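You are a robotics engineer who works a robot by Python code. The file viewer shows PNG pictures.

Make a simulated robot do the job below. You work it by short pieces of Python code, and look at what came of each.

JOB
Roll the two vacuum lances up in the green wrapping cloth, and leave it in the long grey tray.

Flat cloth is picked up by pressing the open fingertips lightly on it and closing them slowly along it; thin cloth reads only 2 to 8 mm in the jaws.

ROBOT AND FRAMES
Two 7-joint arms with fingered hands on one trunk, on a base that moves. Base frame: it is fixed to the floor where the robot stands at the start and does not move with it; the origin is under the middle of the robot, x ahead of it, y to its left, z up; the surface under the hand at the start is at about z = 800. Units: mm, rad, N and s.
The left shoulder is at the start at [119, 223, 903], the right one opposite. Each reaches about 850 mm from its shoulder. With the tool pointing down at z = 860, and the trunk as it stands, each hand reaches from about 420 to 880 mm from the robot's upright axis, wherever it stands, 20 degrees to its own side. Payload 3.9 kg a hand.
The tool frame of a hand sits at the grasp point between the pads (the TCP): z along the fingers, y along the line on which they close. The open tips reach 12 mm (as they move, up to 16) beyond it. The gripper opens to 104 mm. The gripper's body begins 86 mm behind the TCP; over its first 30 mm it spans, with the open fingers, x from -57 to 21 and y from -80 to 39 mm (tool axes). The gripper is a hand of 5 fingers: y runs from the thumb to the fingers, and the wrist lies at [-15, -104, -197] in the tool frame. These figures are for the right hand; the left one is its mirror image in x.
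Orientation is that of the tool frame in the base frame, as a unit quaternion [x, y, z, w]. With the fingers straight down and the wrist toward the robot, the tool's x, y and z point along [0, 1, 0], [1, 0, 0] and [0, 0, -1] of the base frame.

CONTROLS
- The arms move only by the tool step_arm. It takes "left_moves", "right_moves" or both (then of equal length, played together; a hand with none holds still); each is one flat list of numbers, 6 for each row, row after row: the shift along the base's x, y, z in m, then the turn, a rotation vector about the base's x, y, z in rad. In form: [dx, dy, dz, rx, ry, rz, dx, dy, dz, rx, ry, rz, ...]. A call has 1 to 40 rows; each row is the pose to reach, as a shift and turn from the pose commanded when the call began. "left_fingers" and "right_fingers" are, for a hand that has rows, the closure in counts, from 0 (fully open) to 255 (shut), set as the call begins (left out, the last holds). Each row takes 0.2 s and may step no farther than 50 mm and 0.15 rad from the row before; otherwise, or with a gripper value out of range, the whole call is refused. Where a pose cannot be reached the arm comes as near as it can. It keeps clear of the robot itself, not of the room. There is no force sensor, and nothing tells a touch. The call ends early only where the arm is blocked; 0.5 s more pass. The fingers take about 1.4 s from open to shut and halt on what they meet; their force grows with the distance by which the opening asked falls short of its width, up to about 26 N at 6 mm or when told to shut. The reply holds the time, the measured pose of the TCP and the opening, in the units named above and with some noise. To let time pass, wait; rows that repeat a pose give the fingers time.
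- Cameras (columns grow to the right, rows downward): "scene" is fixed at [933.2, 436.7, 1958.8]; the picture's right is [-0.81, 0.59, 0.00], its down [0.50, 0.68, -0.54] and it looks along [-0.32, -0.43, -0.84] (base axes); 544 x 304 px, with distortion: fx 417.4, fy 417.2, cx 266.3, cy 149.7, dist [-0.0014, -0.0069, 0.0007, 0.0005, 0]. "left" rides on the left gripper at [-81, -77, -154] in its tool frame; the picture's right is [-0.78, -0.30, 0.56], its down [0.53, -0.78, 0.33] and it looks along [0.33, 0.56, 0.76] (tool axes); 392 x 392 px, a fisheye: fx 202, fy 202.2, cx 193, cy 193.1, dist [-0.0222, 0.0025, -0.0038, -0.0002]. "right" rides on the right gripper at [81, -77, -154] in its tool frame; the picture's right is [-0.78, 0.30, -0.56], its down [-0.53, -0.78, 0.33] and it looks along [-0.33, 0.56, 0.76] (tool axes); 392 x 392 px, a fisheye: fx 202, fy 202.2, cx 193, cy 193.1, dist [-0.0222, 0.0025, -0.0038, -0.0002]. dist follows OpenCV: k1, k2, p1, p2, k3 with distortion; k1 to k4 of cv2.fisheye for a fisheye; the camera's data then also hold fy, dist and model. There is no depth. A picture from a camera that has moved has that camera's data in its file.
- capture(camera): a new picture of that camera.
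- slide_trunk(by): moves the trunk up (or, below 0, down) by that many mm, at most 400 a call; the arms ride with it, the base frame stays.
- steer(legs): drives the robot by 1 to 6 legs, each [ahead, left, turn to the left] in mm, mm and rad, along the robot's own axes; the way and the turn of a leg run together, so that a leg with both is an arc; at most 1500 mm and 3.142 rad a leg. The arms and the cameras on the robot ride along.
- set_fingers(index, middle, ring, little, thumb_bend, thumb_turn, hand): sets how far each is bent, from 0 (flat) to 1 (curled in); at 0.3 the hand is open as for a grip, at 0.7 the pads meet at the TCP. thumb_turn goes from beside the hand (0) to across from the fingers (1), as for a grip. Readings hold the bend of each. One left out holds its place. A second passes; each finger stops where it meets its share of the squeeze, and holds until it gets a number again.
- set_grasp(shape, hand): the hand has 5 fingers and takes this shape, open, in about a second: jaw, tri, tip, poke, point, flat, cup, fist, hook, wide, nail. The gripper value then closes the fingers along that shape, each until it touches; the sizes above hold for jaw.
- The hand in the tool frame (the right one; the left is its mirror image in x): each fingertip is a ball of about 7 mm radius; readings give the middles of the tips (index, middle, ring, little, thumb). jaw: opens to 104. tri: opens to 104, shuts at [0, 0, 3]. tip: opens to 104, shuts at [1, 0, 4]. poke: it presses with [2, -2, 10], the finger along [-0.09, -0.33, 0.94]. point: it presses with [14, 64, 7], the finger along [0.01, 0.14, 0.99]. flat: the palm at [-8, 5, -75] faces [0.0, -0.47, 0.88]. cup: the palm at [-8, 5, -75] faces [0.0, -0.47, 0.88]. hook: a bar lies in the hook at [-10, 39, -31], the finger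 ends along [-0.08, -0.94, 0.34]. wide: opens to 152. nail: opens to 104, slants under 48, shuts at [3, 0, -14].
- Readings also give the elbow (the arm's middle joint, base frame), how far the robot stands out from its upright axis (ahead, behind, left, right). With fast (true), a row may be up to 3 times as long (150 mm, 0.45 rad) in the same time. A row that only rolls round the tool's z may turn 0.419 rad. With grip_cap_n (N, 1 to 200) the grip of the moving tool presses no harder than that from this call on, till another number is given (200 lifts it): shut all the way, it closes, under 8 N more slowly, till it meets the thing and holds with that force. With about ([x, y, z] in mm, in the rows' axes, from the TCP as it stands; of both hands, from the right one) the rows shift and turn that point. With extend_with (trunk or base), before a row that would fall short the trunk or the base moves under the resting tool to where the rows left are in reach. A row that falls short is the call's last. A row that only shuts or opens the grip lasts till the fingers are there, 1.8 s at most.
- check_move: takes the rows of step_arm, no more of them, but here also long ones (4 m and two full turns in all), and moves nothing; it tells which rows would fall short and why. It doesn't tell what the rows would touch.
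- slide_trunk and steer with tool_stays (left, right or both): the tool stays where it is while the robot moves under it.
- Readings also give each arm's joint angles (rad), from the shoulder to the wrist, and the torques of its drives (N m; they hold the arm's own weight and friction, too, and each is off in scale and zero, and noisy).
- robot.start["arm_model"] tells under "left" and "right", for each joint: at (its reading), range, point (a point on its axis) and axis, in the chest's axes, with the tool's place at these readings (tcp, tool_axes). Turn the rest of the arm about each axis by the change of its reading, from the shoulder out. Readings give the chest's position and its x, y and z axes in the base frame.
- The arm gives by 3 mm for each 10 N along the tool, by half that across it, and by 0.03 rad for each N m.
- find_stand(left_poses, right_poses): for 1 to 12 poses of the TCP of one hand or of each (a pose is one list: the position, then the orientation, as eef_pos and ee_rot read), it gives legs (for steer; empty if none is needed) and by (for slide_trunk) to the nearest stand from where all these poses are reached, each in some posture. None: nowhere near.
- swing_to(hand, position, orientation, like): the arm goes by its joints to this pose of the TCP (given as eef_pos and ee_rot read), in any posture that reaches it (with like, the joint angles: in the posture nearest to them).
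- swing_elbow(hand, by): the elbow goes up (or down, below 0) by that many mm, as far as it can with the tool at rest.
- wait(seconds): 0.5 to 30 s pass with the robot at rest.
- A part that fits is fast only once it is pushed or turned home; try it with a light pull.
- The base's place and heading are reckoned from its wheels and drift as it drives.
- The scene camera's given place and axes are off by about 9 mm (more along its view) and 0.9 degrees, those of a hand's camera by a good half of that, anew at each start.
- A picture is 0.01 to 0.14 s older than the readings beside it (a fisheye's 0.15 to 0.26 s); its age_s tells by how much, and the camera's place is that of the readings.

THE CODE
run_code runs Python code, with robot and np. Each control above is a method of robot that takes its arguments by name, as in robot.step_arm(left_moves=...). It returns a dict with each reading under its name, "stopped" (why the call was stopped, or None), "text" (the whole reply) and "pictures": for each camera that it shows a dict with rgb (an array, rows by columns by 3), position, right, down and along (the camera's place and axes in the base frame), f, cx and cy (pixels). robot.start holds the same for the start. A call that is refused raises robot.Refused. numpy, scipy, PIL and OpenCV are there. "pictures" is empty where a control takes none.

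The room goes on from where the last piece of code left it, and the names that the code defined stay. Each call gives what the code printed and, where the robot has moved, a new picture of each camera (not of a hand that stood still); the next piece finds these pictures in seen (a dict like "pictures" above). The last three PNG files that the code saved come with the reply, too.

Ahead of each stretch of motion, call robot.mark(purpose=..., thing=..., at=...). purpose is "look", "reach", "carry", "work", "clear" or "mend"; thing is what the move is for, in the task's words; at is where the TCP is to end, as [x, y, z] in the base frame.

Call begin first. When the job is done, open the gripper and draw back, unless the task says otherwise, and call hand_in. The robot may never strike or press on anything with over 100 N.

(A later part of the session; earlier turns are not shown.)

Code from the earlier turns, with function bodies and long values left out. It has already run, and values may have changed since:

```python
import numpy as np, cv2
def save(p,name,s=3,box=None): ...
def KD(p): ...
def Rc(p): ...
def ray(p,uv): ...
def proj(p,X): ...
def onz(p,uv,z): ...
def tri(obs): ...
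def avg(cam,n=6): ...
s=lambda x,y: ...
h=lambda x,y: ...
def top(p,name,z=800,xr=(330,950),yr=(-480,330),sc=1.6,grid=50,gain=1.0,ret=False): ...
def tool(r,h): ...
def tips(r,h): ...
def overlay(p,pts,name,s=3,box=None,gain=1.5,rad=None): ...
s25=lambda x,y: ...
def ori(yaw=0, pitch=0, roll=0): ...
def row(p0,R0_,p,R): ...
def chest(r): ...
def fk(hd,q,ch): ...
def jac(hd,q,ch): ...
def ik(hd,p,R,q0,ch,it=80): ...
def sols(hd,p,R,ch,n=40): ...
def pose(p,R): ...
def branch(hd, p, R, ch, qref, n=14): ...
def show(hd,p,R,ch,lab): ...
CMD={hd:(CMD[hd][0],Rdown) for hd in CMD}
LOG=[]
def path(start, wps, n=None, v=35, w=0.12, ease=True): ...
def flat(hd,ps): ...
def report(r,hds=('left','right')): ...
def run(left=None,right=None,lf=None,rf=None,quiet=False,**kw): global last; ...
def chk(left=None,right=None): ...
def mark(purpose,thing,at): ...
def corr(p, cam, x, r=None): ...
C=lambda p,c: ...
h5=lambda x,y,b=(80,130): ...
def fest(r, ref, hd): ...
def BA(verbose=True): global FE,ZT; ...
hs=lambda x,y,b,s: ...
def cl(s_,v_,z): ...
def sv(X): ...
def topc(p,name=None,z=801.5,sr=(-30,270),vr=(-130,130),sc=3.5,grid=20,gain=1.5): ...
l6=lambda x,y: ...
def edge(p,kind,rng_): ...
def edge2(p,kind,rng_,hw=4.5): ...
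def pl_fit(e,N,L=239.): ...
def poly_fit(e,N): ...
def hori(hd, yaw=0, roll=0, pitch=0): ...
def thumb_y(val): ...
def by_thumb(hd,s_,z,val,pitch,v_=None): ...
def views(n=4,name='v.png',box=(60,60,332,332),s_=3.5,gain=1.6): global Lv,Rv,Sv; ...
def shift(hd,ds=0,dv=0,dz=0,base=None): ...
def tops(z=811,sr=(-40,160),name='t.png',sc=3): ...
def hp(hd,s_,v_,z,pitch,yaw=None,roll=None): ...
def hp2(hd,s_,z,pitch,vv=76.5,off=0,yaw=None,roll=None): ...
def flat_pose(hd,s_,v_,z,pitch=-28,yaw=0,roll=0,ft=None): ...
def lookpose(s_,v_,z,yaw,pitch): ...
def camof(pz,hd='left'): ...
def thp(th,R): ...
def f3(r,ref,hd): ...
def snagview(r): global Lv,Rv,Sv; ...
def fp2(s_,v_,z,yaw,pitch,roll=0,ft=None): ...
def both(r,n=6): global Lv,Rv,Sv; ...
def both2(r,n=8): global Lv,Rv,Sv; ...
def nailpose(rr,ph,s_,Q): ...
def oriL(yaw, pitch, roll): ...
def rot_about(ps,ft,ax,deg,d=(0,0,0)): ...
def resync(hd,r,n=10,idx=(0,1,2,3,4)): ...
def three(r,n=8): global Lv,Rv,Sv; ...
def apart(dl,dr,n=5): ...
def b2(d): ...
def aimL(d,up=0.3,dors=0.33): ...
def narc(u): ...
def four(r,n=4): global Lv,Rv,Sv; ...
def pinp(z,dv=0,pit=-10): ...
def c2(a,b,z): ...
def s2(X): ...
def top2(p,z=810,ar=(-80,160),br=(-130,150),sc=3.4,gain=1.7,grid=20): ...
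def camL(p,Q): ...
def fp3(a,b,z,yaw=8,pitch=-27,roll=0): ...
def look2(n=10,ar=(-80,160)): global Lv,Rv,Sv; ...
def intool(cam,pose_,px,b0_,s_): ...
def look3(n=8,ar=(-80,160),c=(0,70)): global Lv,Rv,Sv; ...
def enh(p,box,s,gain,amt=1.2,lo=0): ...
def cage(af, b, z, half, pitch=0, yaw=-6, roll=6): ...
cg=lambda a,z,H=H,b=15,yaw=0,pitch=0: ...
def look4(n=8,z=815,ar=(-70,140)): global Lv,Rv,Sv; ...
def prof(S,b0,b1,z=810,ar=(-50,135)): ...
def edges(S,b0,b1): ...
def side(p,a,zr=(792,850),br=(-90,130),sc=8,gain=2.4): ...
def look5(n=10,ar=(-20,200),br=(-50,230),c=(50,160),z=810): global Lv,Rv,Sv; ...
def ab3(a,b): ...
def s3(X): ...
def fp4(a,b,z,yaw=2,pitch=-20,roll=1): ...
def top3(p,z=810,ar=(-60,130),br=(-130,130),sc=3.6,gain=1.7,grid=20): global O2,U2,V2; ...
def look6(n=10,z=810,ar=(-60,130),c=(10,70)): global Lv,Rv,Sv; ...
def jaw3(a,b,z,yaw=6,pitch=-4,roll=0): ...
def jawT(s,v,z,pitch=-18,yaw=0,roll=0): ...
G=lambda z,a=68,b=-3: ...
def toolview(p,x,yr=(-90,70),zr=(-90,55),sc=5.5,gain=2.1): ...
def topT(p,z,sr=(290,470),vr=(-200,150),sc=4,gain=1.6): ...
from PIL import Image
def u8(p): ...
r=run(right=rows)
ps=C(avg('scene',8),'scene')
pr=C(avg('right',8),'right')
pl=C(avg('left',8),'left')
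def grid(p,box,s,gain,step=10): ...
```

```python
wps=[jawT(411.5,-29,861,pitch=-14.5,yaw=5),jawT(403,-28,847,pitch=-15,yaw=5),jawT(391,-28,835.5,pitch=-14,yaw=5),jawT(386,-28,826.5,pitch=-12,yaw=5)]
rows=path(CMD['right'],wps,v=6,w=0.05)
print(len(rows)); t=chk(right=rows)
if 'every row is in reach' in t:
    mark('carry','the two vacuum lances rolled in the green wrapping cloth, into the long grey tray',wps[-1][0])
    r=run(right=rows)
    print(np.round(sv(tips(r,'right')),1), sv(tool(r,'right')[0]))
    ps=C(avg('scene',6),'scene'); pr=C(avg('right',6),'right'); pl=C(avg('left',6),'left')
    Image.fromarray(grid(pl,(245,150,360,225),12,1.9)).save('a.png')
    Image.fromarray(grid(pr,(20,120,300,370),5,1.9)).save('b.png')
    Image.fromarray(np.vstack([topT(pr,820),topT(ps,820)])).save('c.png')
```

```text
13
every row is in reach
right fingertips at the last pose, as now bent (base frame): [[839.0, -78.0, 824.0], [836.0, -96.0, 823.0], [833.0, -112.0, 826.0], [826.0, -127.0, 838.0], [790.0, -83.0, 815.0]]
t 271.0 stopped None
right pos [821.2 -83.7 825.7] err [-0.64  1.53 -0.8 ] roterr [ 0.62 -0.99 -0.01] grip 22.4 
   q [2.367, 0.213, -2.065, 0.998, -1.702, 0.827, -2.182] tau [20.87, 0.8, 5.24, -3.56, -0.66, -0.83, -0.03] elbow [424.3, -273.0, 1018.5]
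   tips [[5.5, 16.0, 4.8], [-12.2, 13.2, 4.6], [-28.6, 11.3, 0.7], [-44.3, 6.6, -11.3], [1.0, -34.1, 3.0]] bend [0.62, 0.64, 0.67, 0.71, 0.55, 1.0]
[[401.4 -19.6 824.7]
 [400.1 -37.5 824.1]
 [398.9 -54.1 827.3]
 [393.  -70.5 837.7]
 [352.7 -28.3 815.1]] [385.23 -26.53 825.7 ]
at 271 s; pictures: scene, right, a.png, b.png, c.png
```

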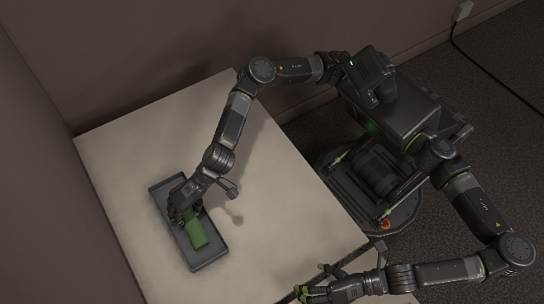

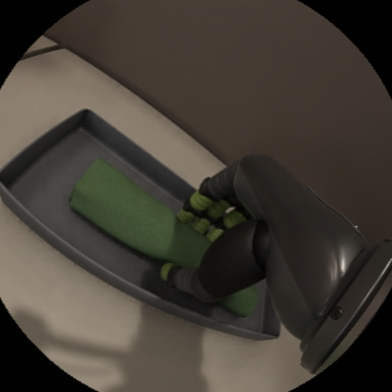

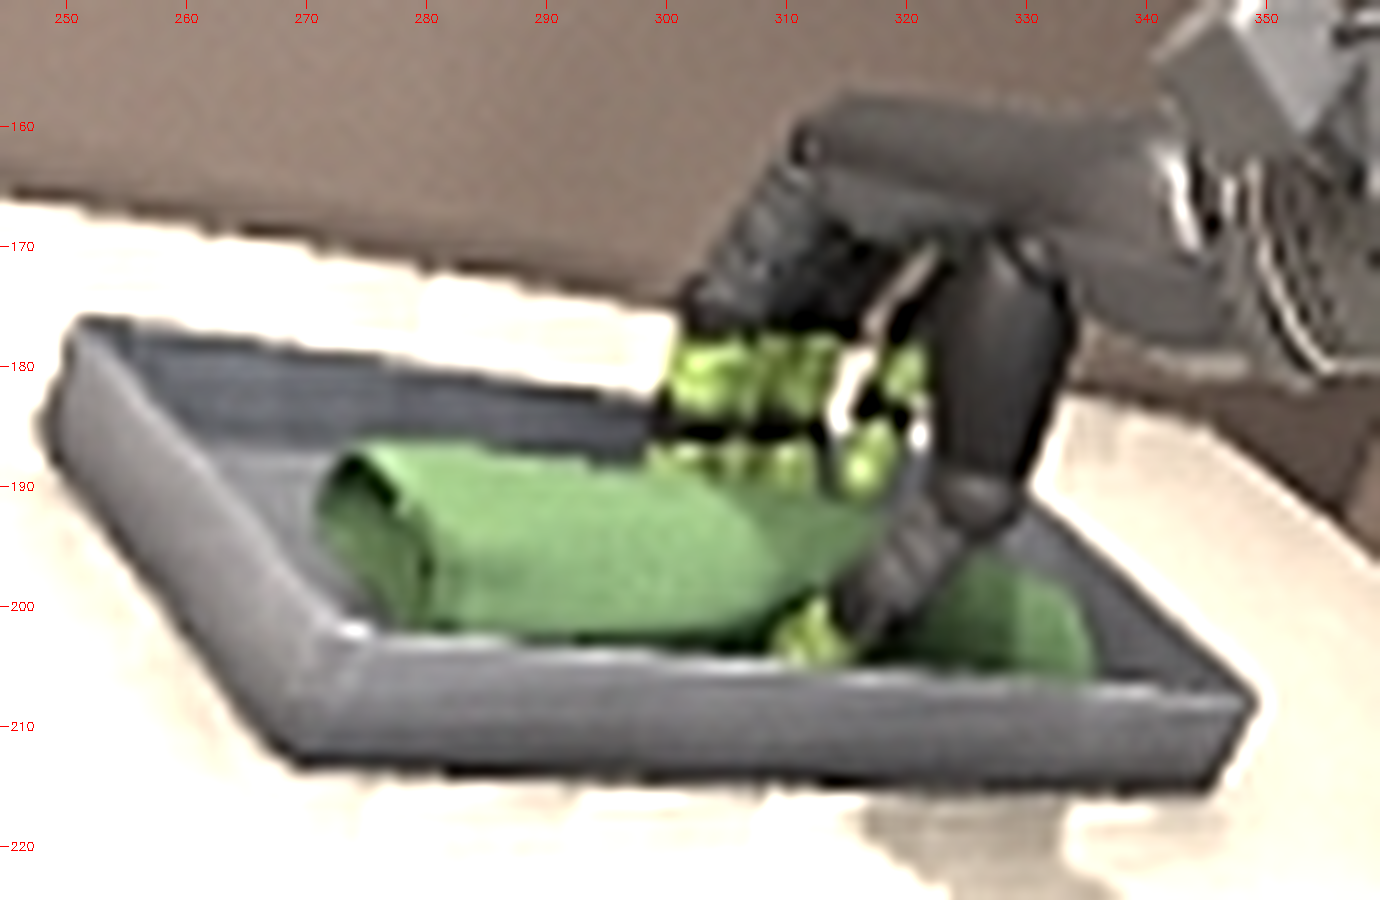

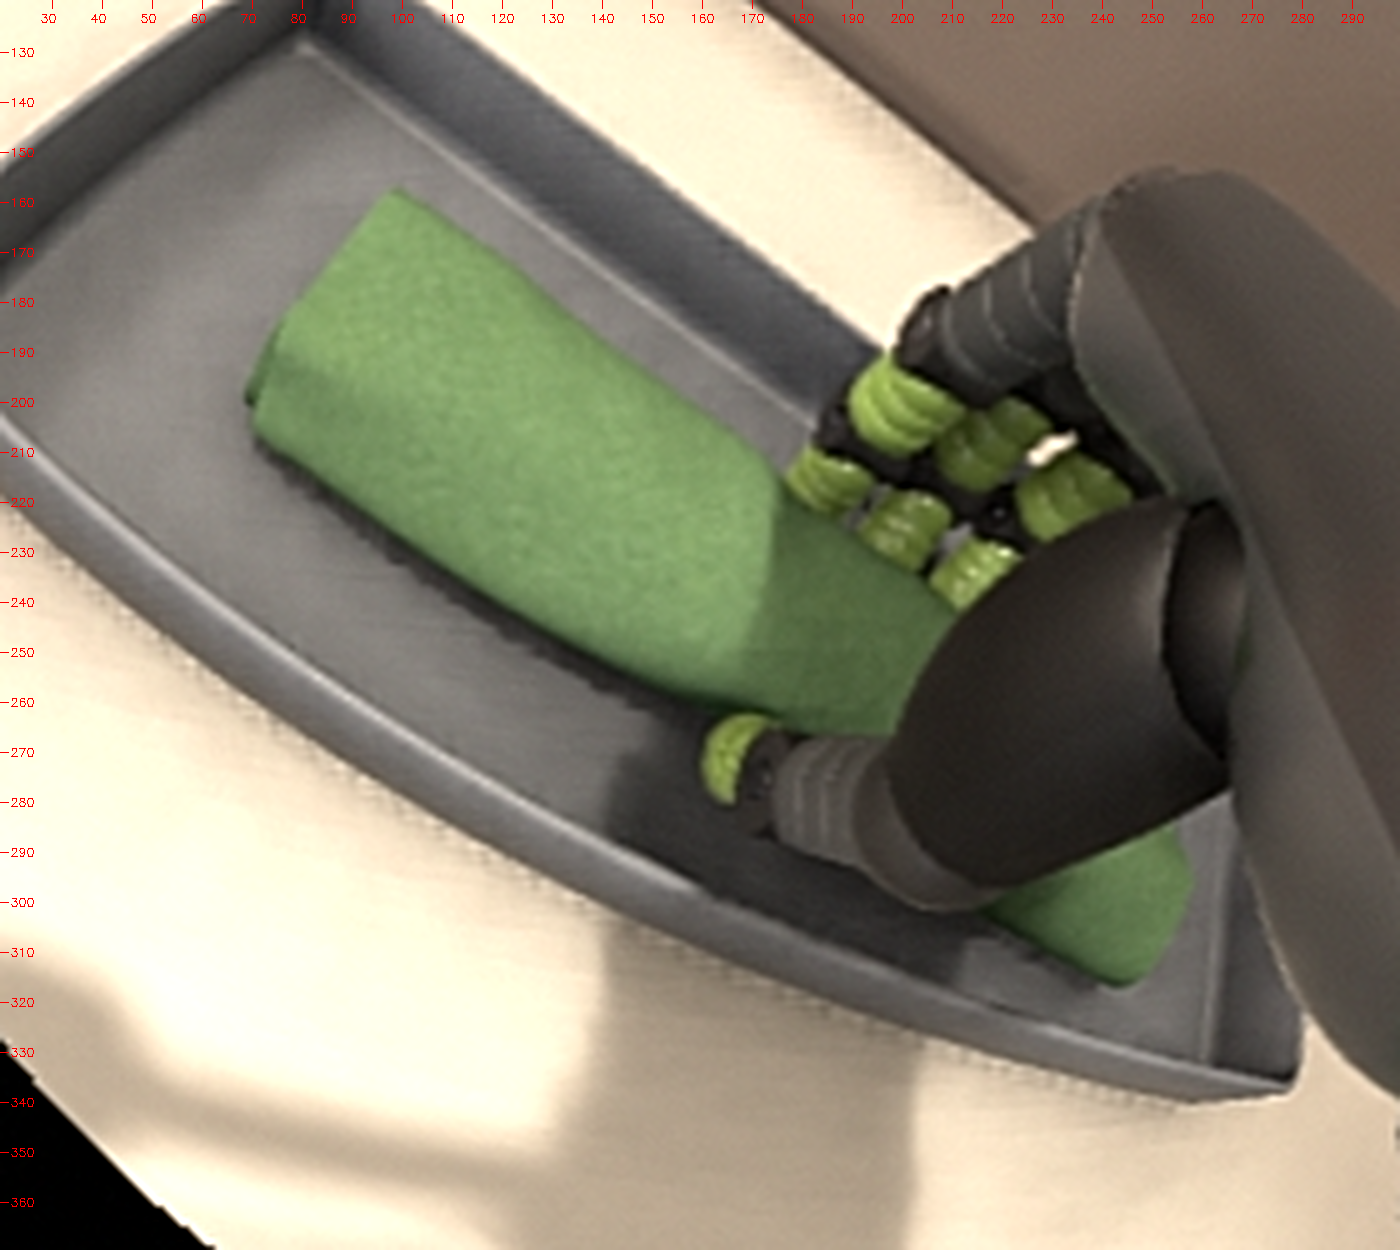

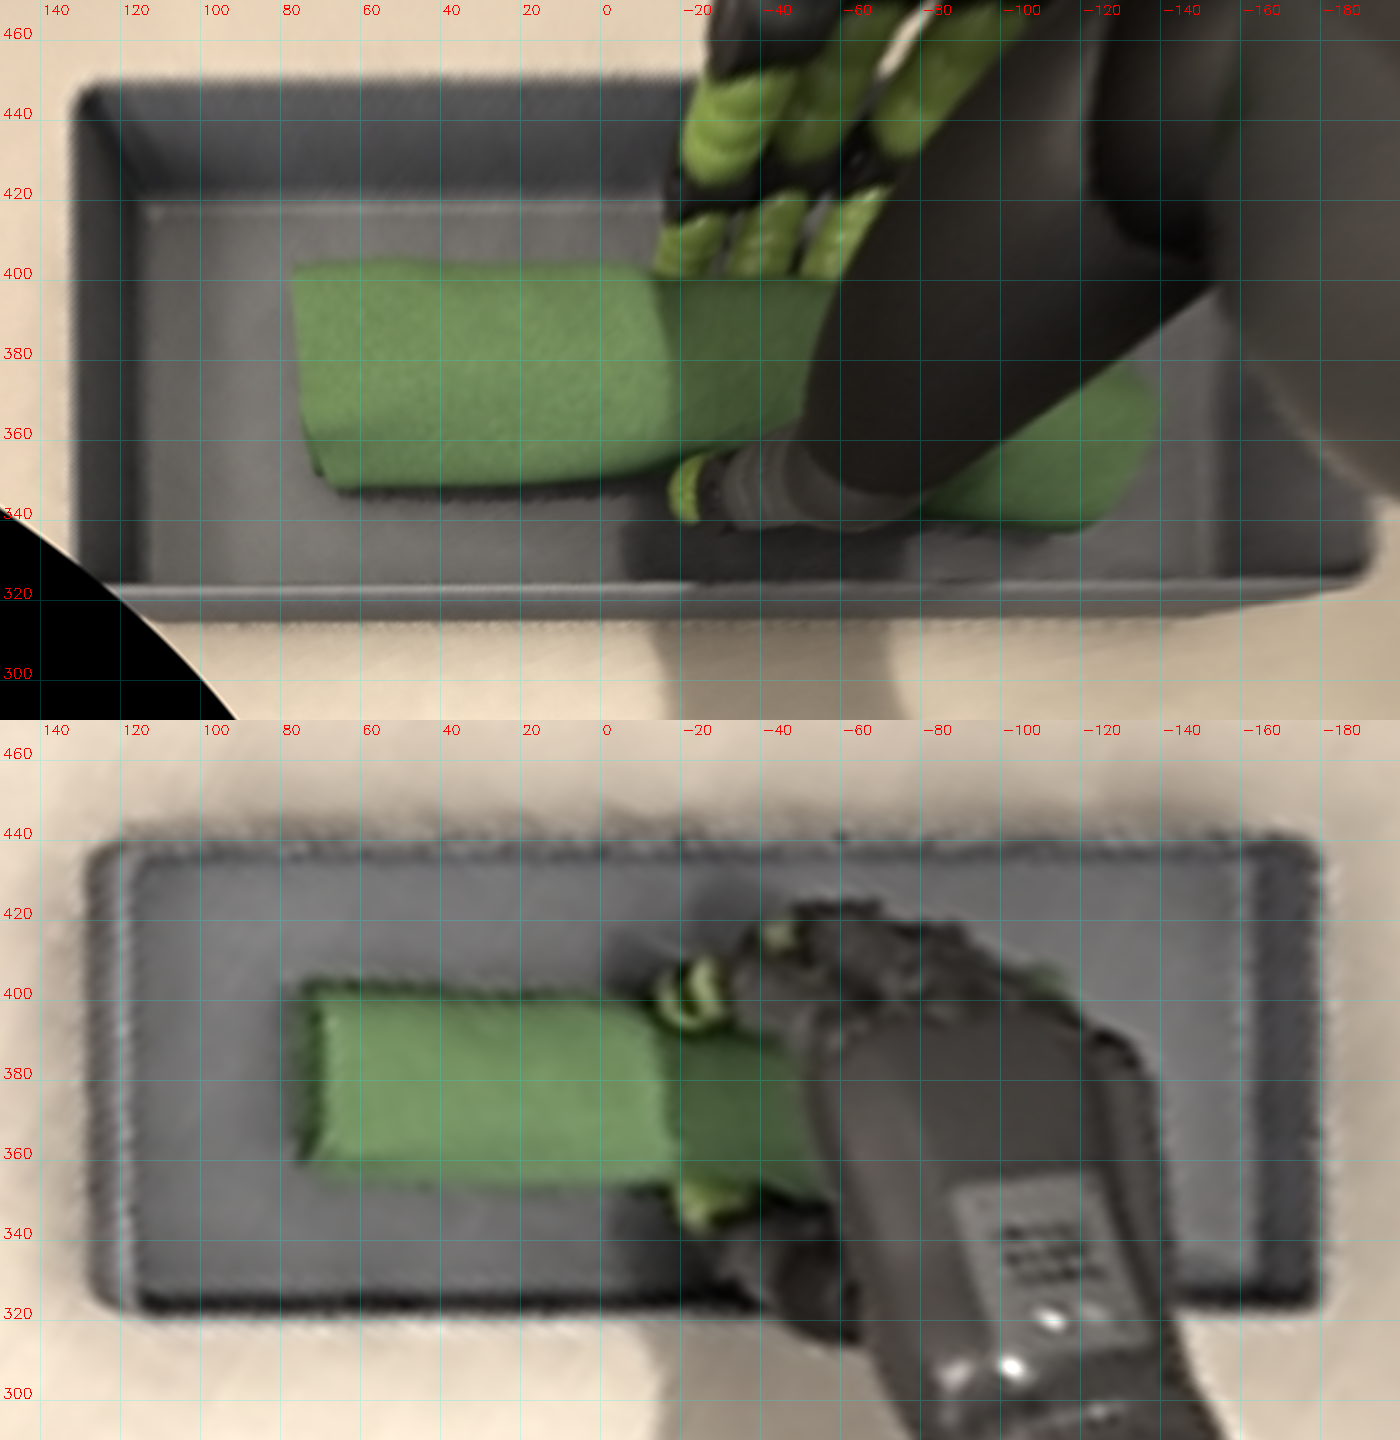

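```python
print([k for k in r.keys() if k!='pictures'])
seen_=set()
for q in LOG:
    for hd in('left','right'):
        t=np.array(q[hd+'_fingertips']); 
        b=[k for k in q if k.startswith(hd) and 'bend' in k]
        g=[k for k in q if k.startswith(hd) and ('grip' in k or 'open' in k)]
        key=(round(t[1,1]/2),round(t[4,1]/2))
        if key in seen_ or abs(t[1,2]-4)>4 or abs(t[4,2]-3)>5: continue
        seen_.add(key); print(hd,t[0],t[1],t[4],[q[k] for k in b],[q[k] for k in g])
```

```text
['stopped', 'text', 't', 'left_eef_pos', 'left_ee_rot', 'left_grip_width', 'left_shape', 'left_bend', 'left_fingertips', 'left_joint angles', 'left_joint torques', 'left_elbow', 'right_eef_pos', 'right_ee_rot', 'right_grip_width', 'right_shape', 'right_bend', 'right_fingertips', 'right_joint angles', 'right_joint torques', 'right_elbow', "right joints allow a turn about the tool's z of", 'trunk travel left (down, up)', 'robot x, y, heading', 'stands out', 'chest position', 'chest axes']
left [-4.8 58.   3.3] [11.2 58.9  3.8] [  0.6 -59.    1.9] [[0.3, 0.3, 0.3, 0.3, 0.3, 0.97]] [103.6]
right [ 6.3 27.9  3.7] [-11.1  29.7   3.5] [  0.1 -29.3   3.4] [[0.54, 0.54, 0.53, 0.54, 0.53, 1.0]] [43.6]
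right [ 6.2 12.3  4. ] [-10.9  12.2   4.1] [  0.  -16.7   2.8] [[0.67, 0.66, 0.69, 0.7, 0.63, 1.0]] [13.0]
right [6.  3.8 5.3] [-10.7   4.3   4.7] [-0.5 -7.4  3.4] [[0.69, 0.71, 0.71, 0.71, 0.7, 1.0]] [0.2]
right [ 5.6 26.   4.5] [-11.   24.5   3.4] [  0.  -26.6   3.3] [[0.56, 0.56, 0.56, 0.56, 0.55, 1.0]] [37.7]
right [ 6.4 25.   4.2] [-11.   24.5   3.4] [ -0.3 -28.1   1.6] [[0.56, 0.56, 0.56, 0.56, 0.54, 1.0]] [38.7]
right [ 7.2 20.7  5.7] [-12.2  18.3   1.8] [-2.8 -6.9  2.5] [[0.58, 0.63, 0.56, 0.56, 0.69, 1.0]] [14.8]
left [-5.3 28.3  4.4] [11.3 29.   4. ] [  0.  -29.3   3.1] [[0.54, 0.54, 0.53, 0.53, 0.53, 1.0]] [43.3]
right [ 6.6 24.6  2.8] [-11.4  25.9   4.2] [ -1.  -24.8   2.4] [[0.57, 0.56, 0.54, 0.55, 0.58, 1.0]] [35.1]
right [ 6.  19.8  4.1] [-11.2  21.3   3.5] [ -0.4 -20.6   2.8] [[0.6, 0.59, 0.6, 0.6, 0.61, 1.0]] [24.9]
right [ 7.2 24.2  3.8] [-11.1  24.1   3.7] [ -2.2 -17.3   2.2] [[0.57, 0.57, 0.6, 0.6, 0.62, 1.0]] [27.1]
left [-6.3 26.3  4. ] [11.3 26.9  4.7] [ -0.3 -28.3   3. ] [[0.55, 0.55, 0.55, 0.55, 0.53, 1.0]] [41.4]
right [ 5.4 26.9  4.8] [-11.1  27.1   3.1] [ -0.2 -27.1   2.5] [[0.55, 0.55, 0.54, 0.55, 0.54, 1.0]] [40.2]
left [-6.4  7.9  4.1] [11.4  8.1  3.5] [ -0.6 -10.5   2.9] [[0.7, 0.7, 0.69, 0.69, 0.67, 1.0]] [5.1]
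right [5.8 6.1 3.2] [-10.5   9.6   3. ] [ 1.3 -6.5  2.2] [[0.71, 0.7, 0.69, 0.69, 0.67, 1.0]] [6.1]
left [-6.4  7.9  4.1] [11.4  8.1  3.5] [ 0.  -8.2  2.8] [[0.69, 0.69, 0.69, 0.69, 0.69, 1.0]] [1.9]
left [-5.4 16.7  3.9] [10.8 17.   4.9] [ -0.3 -22.2   3.5] [[0.62, 0.62, 0.62, 0.62, 0.58, 1.0]] [24.9]
right [ 5.9 17.1  4.1] [-11.   17.1   3.5] [ -0.1 -21.4   2.2] [[0.62, 0.62, 0.62, 0.62, 0.59, 1.0]] [23.8]
left [-5.4 25.9  3.7] [11.1 26.5  3.7] [  0.  -29.7   3.7] [[0.55, 0.55, 0.55, 0.55, 0.51, 1.0]] [41.1]
right [ 6.1 25.6  3.8] [-11.9  26.5   4.1] [  0.1 -31.8   2.6] [[0.55, 0.56, 0.55, 0.55, 0.52, 1.0]] [42.1]
left [-6.2 22.4  4.5] [11.6 24.3  3.1] [  0.1 -24.3   2.7] [[0.58, 0.58, 0.57, 0.58, 0.58, 1.0]] [33.6]
right [ 6.4 23.2  4.7] [-11.6  23.3   3.9] [  0.  -22.7   3.3] [[0.57, 0.58, 0.58, 0.58, 0.58, 1.0]] [31.8]
left [-4.7 11.3  2. ] [11.  13.4  0.3] [-1.  -3.2 -2. ] [[0.7, 0.68, 0.65, 0.65, 0.83, 1.0]] [21.1]
left [-6.1 11.3  4.3] [11.1  8.9  2.9] [-1.1 -4.1 -0.3] [[0.68, 0.69, 0.7, 0.7, 0.68, 1.0]] [8.8]
right [6.9 8.6 3.1] [-10.2   9.2   3.2] [ 1.  -7.3  0.8] [[0.7, 0.7, 0.7, 0.7, 0.66, 1.0]] [10.8]
left [-9.4  6.4  3. ] [10.7  6.7  2.9] [ 1.4 -0.5  0. ] [[0.7, 0.7, 0.71, 0.71, 0.71, 1.0]] [0.6]
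right [1.9 8.4 3.9] [-10.6   6.2   2.8] [-2.  -2.8  0.5] [[0.69, 0.71, 0.71, 0.71, 0.69, 1.0]] [3.1]
right [6.2 8.1 4.4] [-11.2   4.7   1.5] [ 1.4 -1.9  1.5] [[0.68, 0.71, 0.71, 0.72, 0.71, 1.0]] [0.0]
left [-6.  17.5  3.9] [11.  18.4  3.5] [  0.1 -19.3   2.4] [[0.62, 0.61, 0.62, 0.61, 0.62, 1.0]] [22.7]
left [-5.7 21.6  4.7] [11.5 20.9  4.1] [  0.4 -22.2   2.4] [[0.59, 0.59, 0.59, 0.59, 0.6, 1.0]] [27.6]
right [ 6.1 20.8  3.9] [-10.9  21.8   3.9] [  0.4 -21.9   3.7] [[0.59, 0.59, 0.59, 0.6, 0.6, 1.0]] [26.4]
left [-5.9  7.4  3. ] [11.2  8.4  2. ] [-1.   1.2 -0.8] [[0.7, 0.7, 0.7, 0.7, 0.74, 1.0]] [8.2]
right [5.9 8.7 3.6] [-10.9   9.    2. ] [ 0.7 -6.9  1.6] [[0.7, 0.7, 0.7, 0.71, 0.67, 1.0]] [9.2]
right [ 5.3 23.4  4.1] [-10.1  25.8   3.5] [ -0.2 -26.8   2. ] [[0.57, 0.57, 0.58, 0.58, 0.55, 1.0]] [36.1]
left [-6.3 22.9  3. ] [11.1 22.7  3.8] [  0.1 -24.4   2.6] [[0.58, 0.58, 0.57, 0.58, 0.58, 1.0]] [32.9]
left [-6.1  1.2  2.7] [11.1  1.2  4.9] [ 1.1 -6.   3.4] [[0.71, 0.71, 0.72, 0.72, 0.7, 1.0]] [0.0]
right [6.1 3.8 3.9] [-10.3   1.5   3.9] [ 1.1 -8.7  2.9] [[0.7, 0.71, 0.72, 0.72, 0.7, 1.0]] [0.0]
left [-4.7 -1.9  2.7] [9.8 0.9 4.1] [1.  0.3 1.9] [[0.72, 0.71, 0.72, 0.72, 0.7, 1.0]] [0.0]
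right [6.5 2.9 4.2] [-12.5   0.2   4. ] [ 1.2 -7.8  3. ] [[0.69, 0.72, 0.72, 0.72, 0.7, 1.0]] [0.0]
left [-6.6  7.8  2.6] [11.6  6.   0.9] [-1.7 -3.3 -0.1] [[0.7, 0.71, 0.71, 0.71, 0.68, 1.0]] [7.4]
left [-5.7  6.2  3.9] [12.3  5.5  2.4] [  0.2 -10.6   2.8] [[0.7, 0.71, 0.71, 0.71, 0.69, 1.0]] [2.6]
left [-5.5  7.9  4.3] [11.5  7.2  4. ] [  2.1 -43.6   2.9] [[0.69, 0.7, 0.71, 0.71, 0.45, 1.0]] [36.9]
left [-5.5  7.9  4.3] [11.5  7.2  4. ] [ -1.7 -42.    4.3] [[0.69, 0.7, 0.71, 0.71, 0.48, 0.99]] [34.5]
left [-5.5  7.9  4.3] [11.5  7.2  4. ] [  5.4 -45.8   3.4] [[0.69, 0.7, 0.71, 0.71, 0.46, 1.0]] [40.1]
left [-6.7 57.7  3.6] [11.1 59.3  3.7] [  0.2 -60.3   0.9] [[0.31, 0.3, 0.3, 0.31, 0.38, 0.96]] [93.7]
left [-6.7 57.7  3.6] [11.1 59.3  3.7] [ -2.5 -61.6  -0.1] [[0.31, 0.3, 0.3, 0.31, 0.38, 0.95]] [93.7]
left [-6.7 57.7  3.6] [11.1 59.3  3.7] [ -2.5 -57.7   2. ] [[0.31, 0.3, 0.3, 0.31, 0.34, 0.96]] [96.9]
left [-5.5 39.3  4.1] [11.1 40.2  3.6] [  0.  -40.1   3.2] [[0.45, 0.45, 0.45, 0.45, 0.45, 0.99]] [65.0]
left [-6.3 50.1  3.4] [10.6 51.   4.2] [  0.3 -51.3   3.4] [[0.37, 0.36, 0.36, 0.36, 0.36, 0.98]] [88.5]
left [-6.7 50.6  4.6] [10.8 50.4  4.6] [  0.5 -52.2   3.3] [[0.36, 0.36, 0.36, 0.37, 0.37, 0.98]] [87.8]
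right [ 5.5 58.8  2.3] [-11.2  61.9   2.6] [  9.1 -61.5   0.5] [[0.3, 0.29, 0.28, 0.28, 0.21, 0.95]] [102.1]
right [ 6.4 43.6  3.9] [-11.2  44.    3.9] [ -1.  -45.2   3.3] [[0.41, 0.41, 0.41, 0.41, 0.41, 0.99]] [74.5]
right [ 5.1 34.8  3.9] [-11.5  36.1   3.5] [  0.  -37.9   2.9] [[0.49, 0.48, 0.49, 0.53, 0.47, 1.0]] [58.4]
right [ 6.5 14.1  5.4] [-12.2  13.2   4.6] [  2.2 -34.8   3.7] [[0.63, 0.65, 0.67, 0.7, 0.55, 0.99]] [22.4]
at 271 s; pictures: none, as the robot has not moved
```

```python
pD=jawT(386.5,-28,820.8,pitch=-8,yaw=5)
rows=path(CMD['right'],[pD],n=3); t=chk(right=rows)
if 'every row is in reach' in t:
    mark('carry','the two vacuum lances rolled in the green wrapping cloth, into the long grey tray',pD[0])
    r=run(right=rows)
    print(np.round(sv(tips(r,'right')),1), sv(tool(r,'right')[0]))
    if not r['stopped']:
        pO=jawT(382.5,-28,821.5,pitch=-8,yaw=5)
        mark('clear','the rolled green wrapping cloth',pO[0])
        r=run(right=path(CMD['right'],[pO],n=4),rf=115)
        print(np.round(sv(tips(r,'right')),1), sv(tool(r,'right')[0]))
    ps=C(avg('scene',6),'scene'); pr=C(avg('right',6),'right'); pl=C(avg('left',6),'left')
    Image.fromarray(grid(pl,(245,150,360,225),12,1.9)).save('a.png')
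    Image.fromarray(grid(pr,(20,120,300,370),5,1.9)).save('b.png')
    Image.fromarray(np.vstack([topT(pr,820),topT(ps,820)])).save('c.png')
```

```text
every row is in reach
right fingertips at the last pose, as now bent (base frame): [[839.0, -78.0, 817.0], [836.0, -96.0, 816.0], [834.0, -112.0, 820.0], [828.0, -127.0, 832.0], [789.0, -83.0, 811.0]]
t 272.0 stopped None
right pos [821.7 -83.7 822.2] err [-0.64  1.57  1.4 ] roterr [ 0.48 -0.92 -0.12] grip 22.5 
   q [2.332, 0.176, -2.023, 0.887, -1.607, 0.888, -2.314] tau [18.23, 0.07, 3.92, -2.44, -0.25, -0.4, -0.06] elbow [426.0, -265.5, 1008.2]
   tips [[5.5, 16.0, 4.8], [-12.2, 13.2, 4.6], [-28.6, 11.3, 0.7], [-44.3, 6.6, -11.3], [2.0, -34.4, 3.3]] bend [0.62, 0.64, 0.67, 0.71, 0.55, 0.99]
[[401.8 -19.6 820. ]
 [400.5 -37.4 819.6]
 [399.4 -54.  823. ]
 [394.3 -70.3 834. ]
 [352.2 -27.3 813.6]] [385.73 -26.49 822.2 ]
t 274.0 stopped None
right pos [818.1 -84.5 821.5] err [-0.26  0.45  0.  ] roterr [ 0.48 -0.76 -0.12] grip 58.6 
   q [2.34, 0.185, -2.026, 0.909, -1.613, 0.89, -2.3] tau [18.09, 0.4, 3.93, -2.75, -0.31, -0.31, -0.18] elbow [425.0, -265.3, 1012.5]
   tips [[5.6, 35.0, 3.3], [-10.8, 36.3, 4.2], [-28.0, 35.7, -0.5], [-43.6, 37.8, -11.8], [0.1, -38.7, 3.3]] bend [0.48, 0.48, 0.48, 0.48, 0.47, 1.0]
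[[416.7 -19.  823.6]
 [419.5 -35.2 822.8]
 [419.7 -52.5 827.2]
 [421.4 -68.1 838.6]
 [344.6 -30.6 812.3]] [382.21 -27.58 821.5 ]
at 274 s; pictures: scene, right, a.png, b.png, c.png
```

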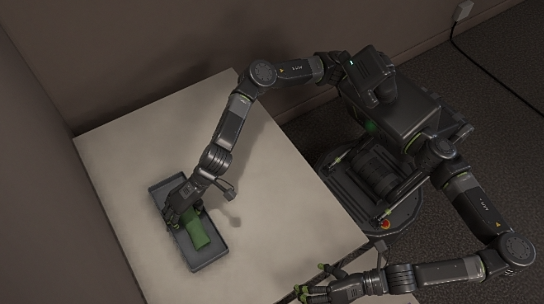

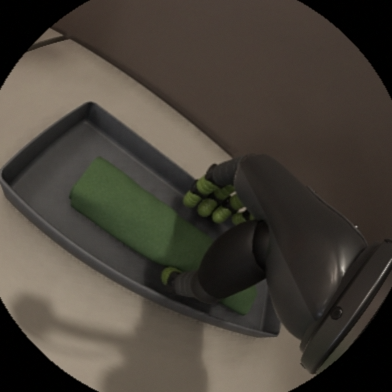

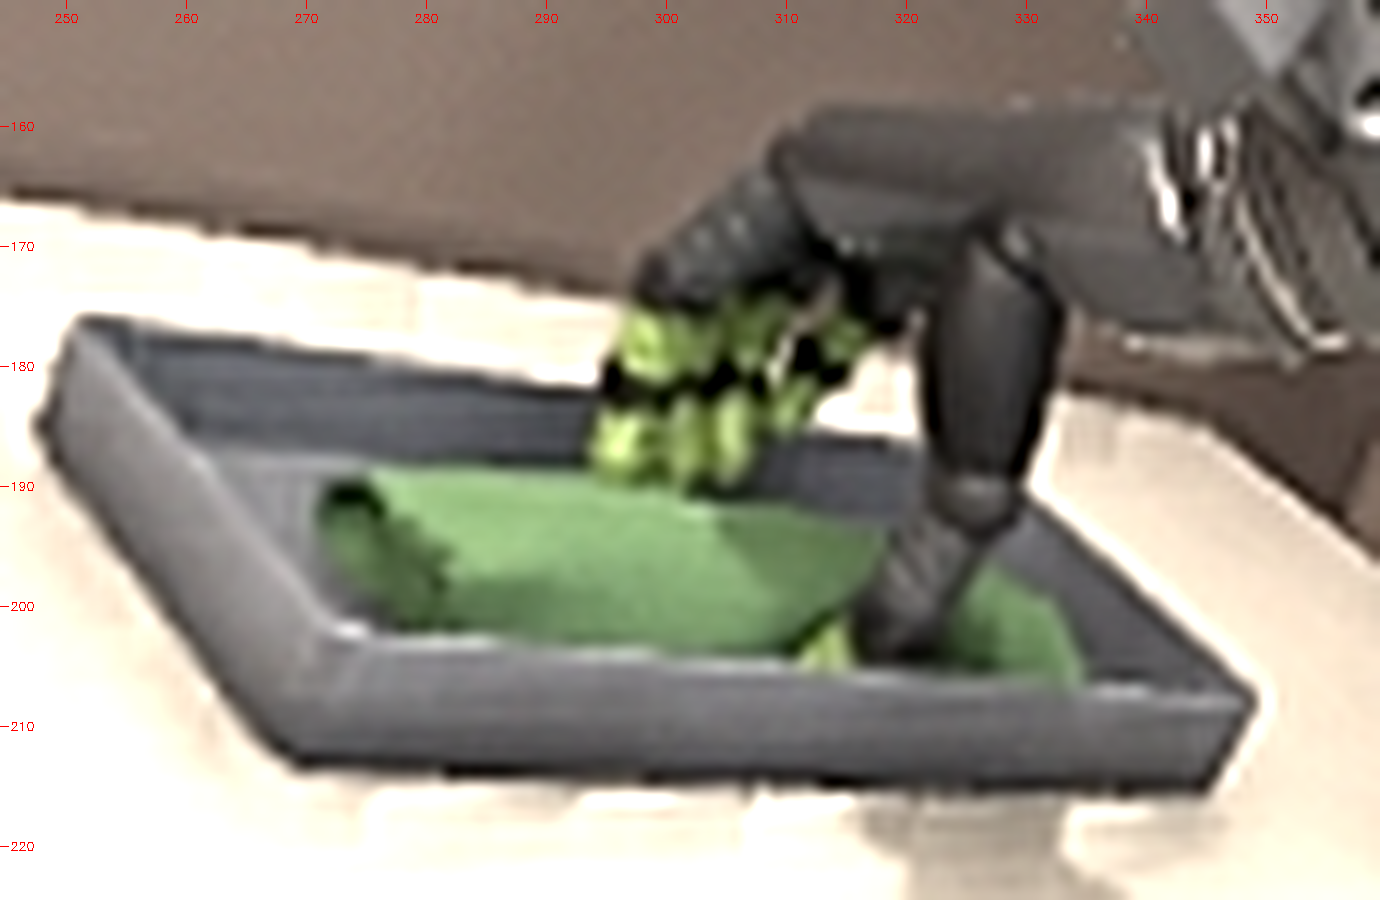

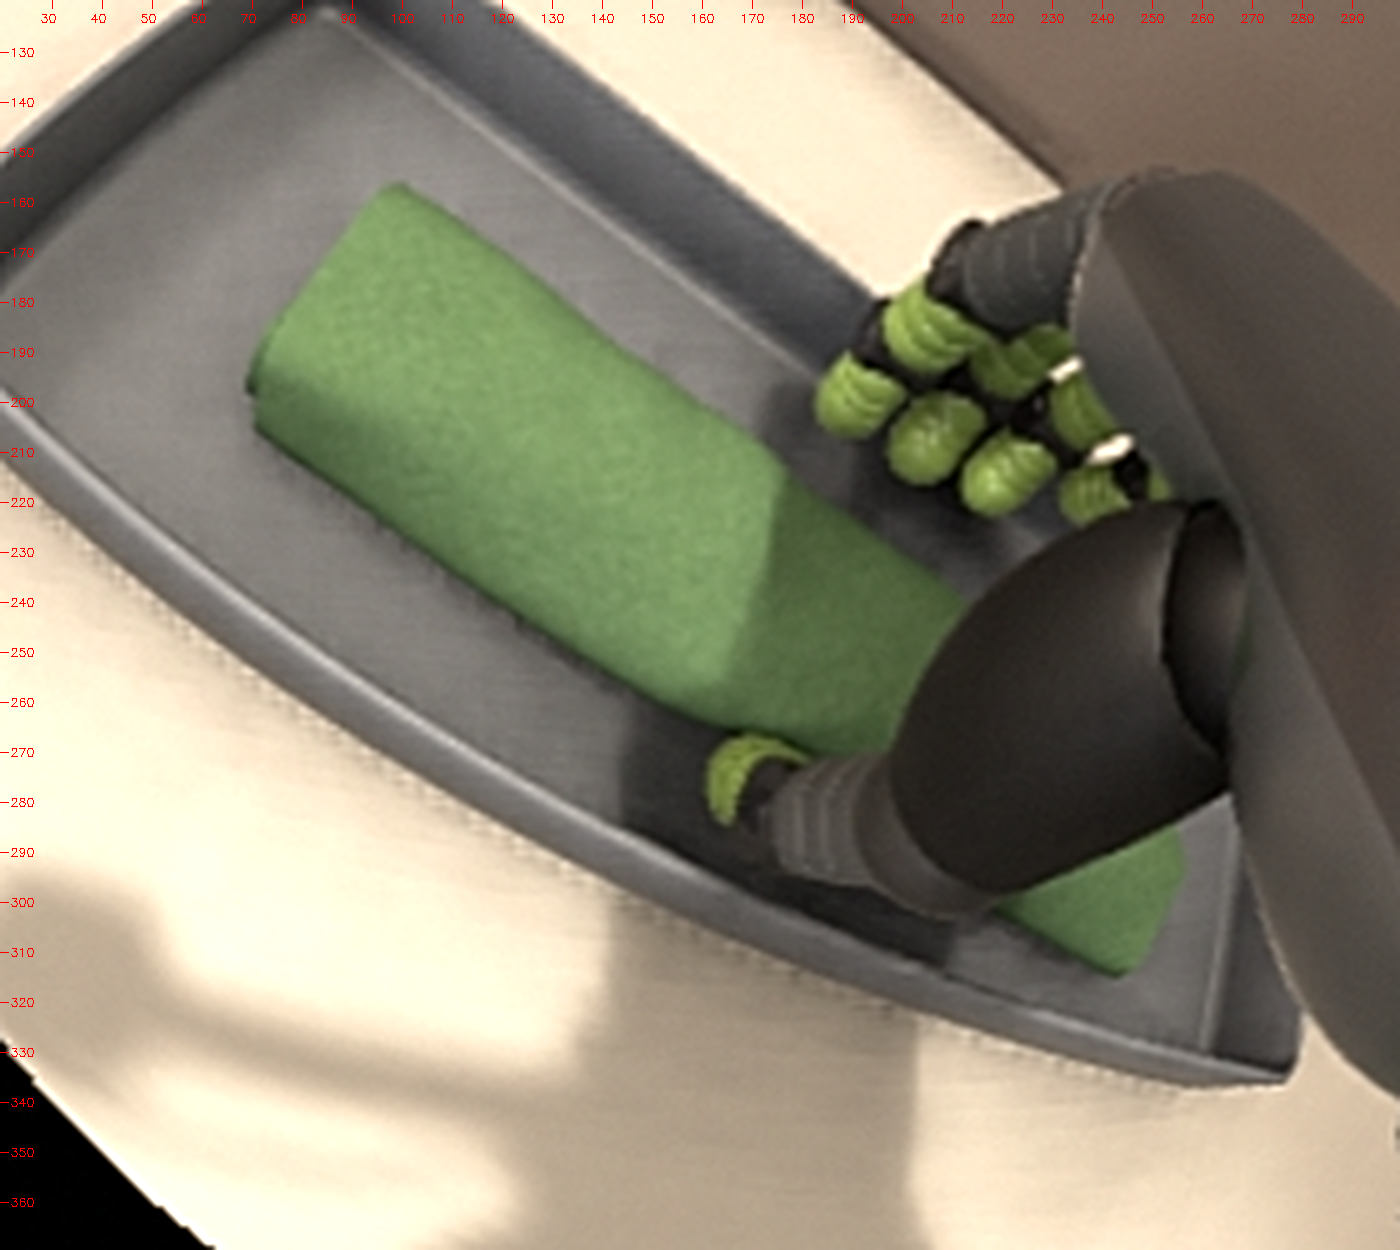

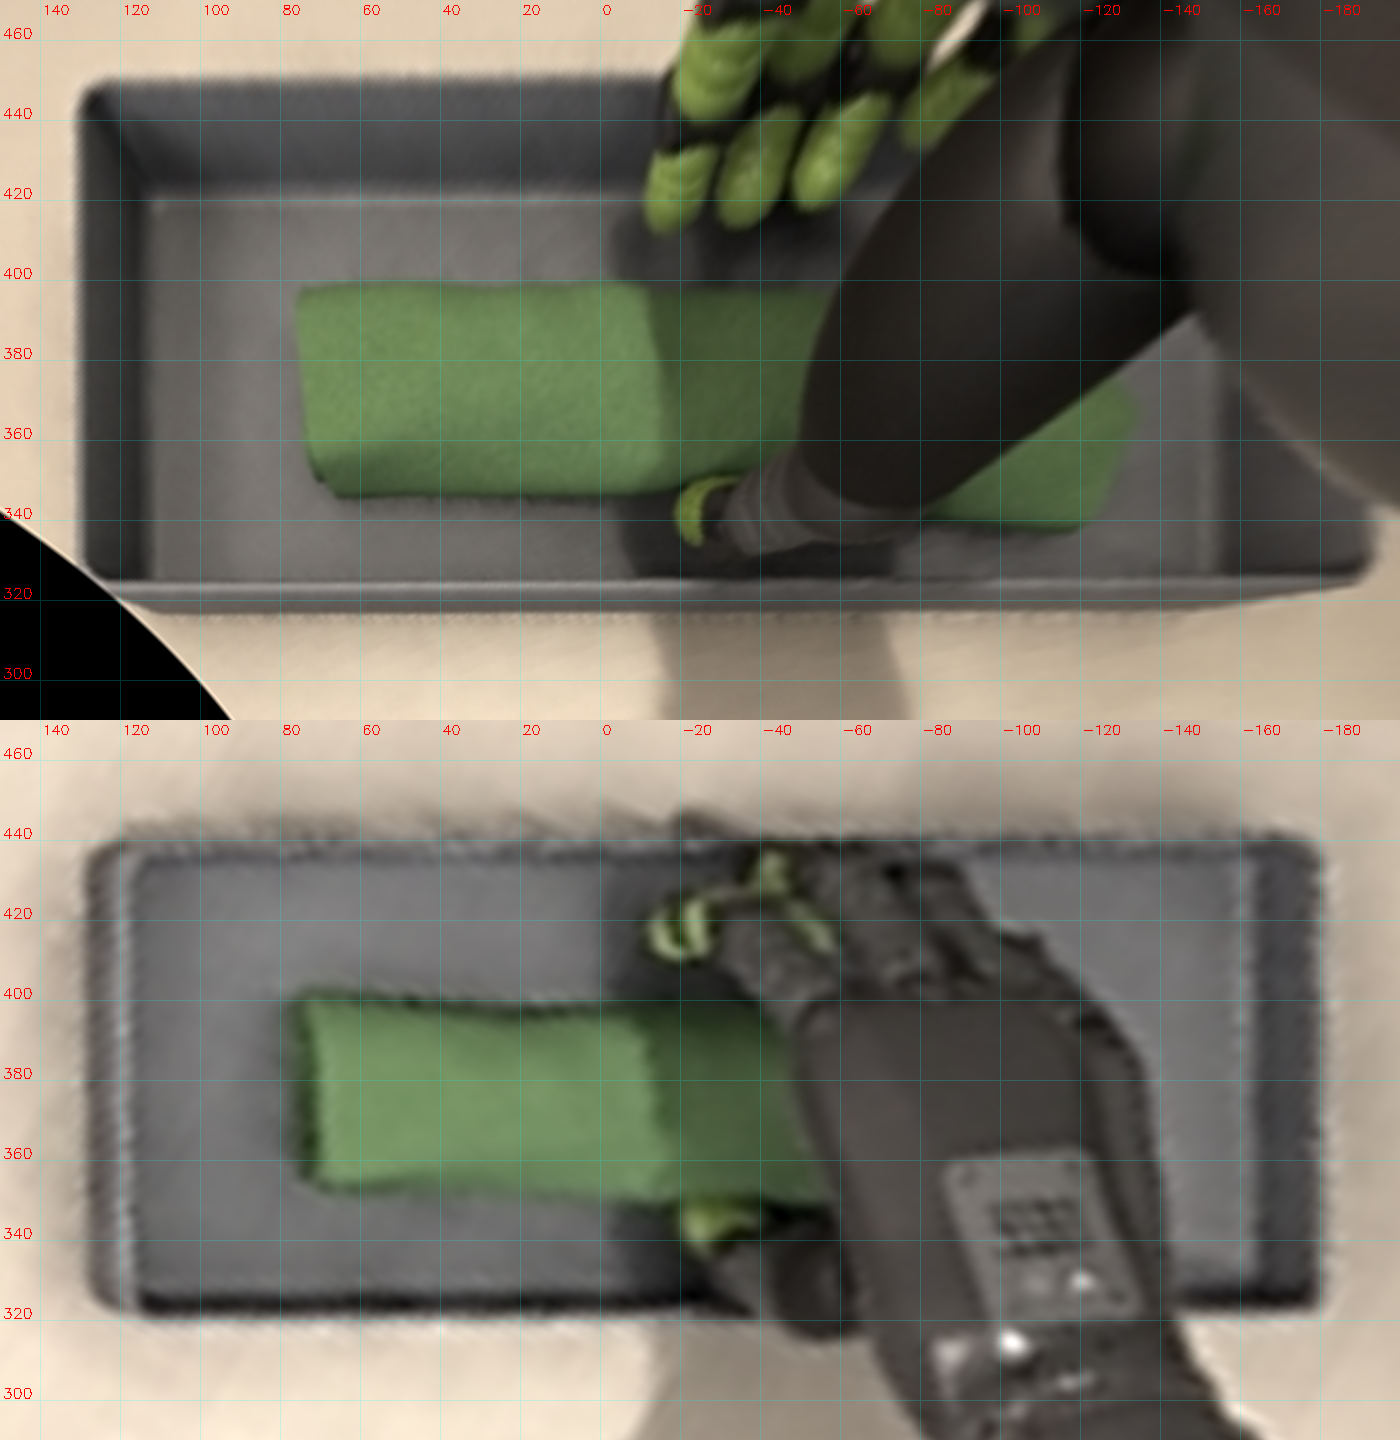

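```python
wps=[jawT(379.5,-28,831.5,pitch=-8,yaw=5),jawT(376,-28,843,pitch=-8,yaw=5),jawT(373,-28,862,pitch=-9,yaw=5)]
rows=path(CMD['right'],wps,v=7); print(len(rows)); t=chk(right=rows)
if 'every row is in reach' in t:
    mark('clear','the rolled green wrapping cloth in the long grey tray',wps[-1][0])
    r=run(right=rows)
    ps=C(avg('scene',6),'scene'); pr=C(avg('right',6),'right'); pl=C(avg('left',6),'left')
    Image.fromarray(grid(pl,(245,150,360,225),12,1.9)).save('a.png')
    Image.fromarray(grid(pr,(20,120,300,370),5,1.9)).save('b.png')
    Image.fromarray(np.vstack([topT(pr,815),topT(ps,815)])).save('c.png')
```

```text
8
every row is in reach
right fingertips at the last pose, as now bent (base frame): [[845.0, -77.0, 863.0], [845.0, -94.0, 863.0], [845.0, -111.0, 867.0], [845.0, -126.0, 879.0], [772.0, -83.0, 851.0]]
t 275.9 stopped None
right pos [809.3 -81.9 860.7] err [ 0.41  2.27 -1.3 ] roterr [ 0.55 -0.98 -0.03] grip 58.0 
   q [2.407, 0.201, -2.002, 0.946, -1.602, 0.937, -2.3] tau [19.78, 0.13, 5.1, -3.59, -0.48, -0.65, -0.11] elbow [417.8, -269.3, 1027.2]
   tips [[5.6, 35.0, 3.3], [-10.8, 36.3, 4.2], [-28.0, 35.7, -0.5], [-43.6, 37.8, -11.8], [-0.1, -37.2, 2.9]] bend [0.48, 0.48, 0.48, 0.48, 0.48, 1.0]
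at 276 s; pictures: scene, right, a.png, b.png, c.png
```

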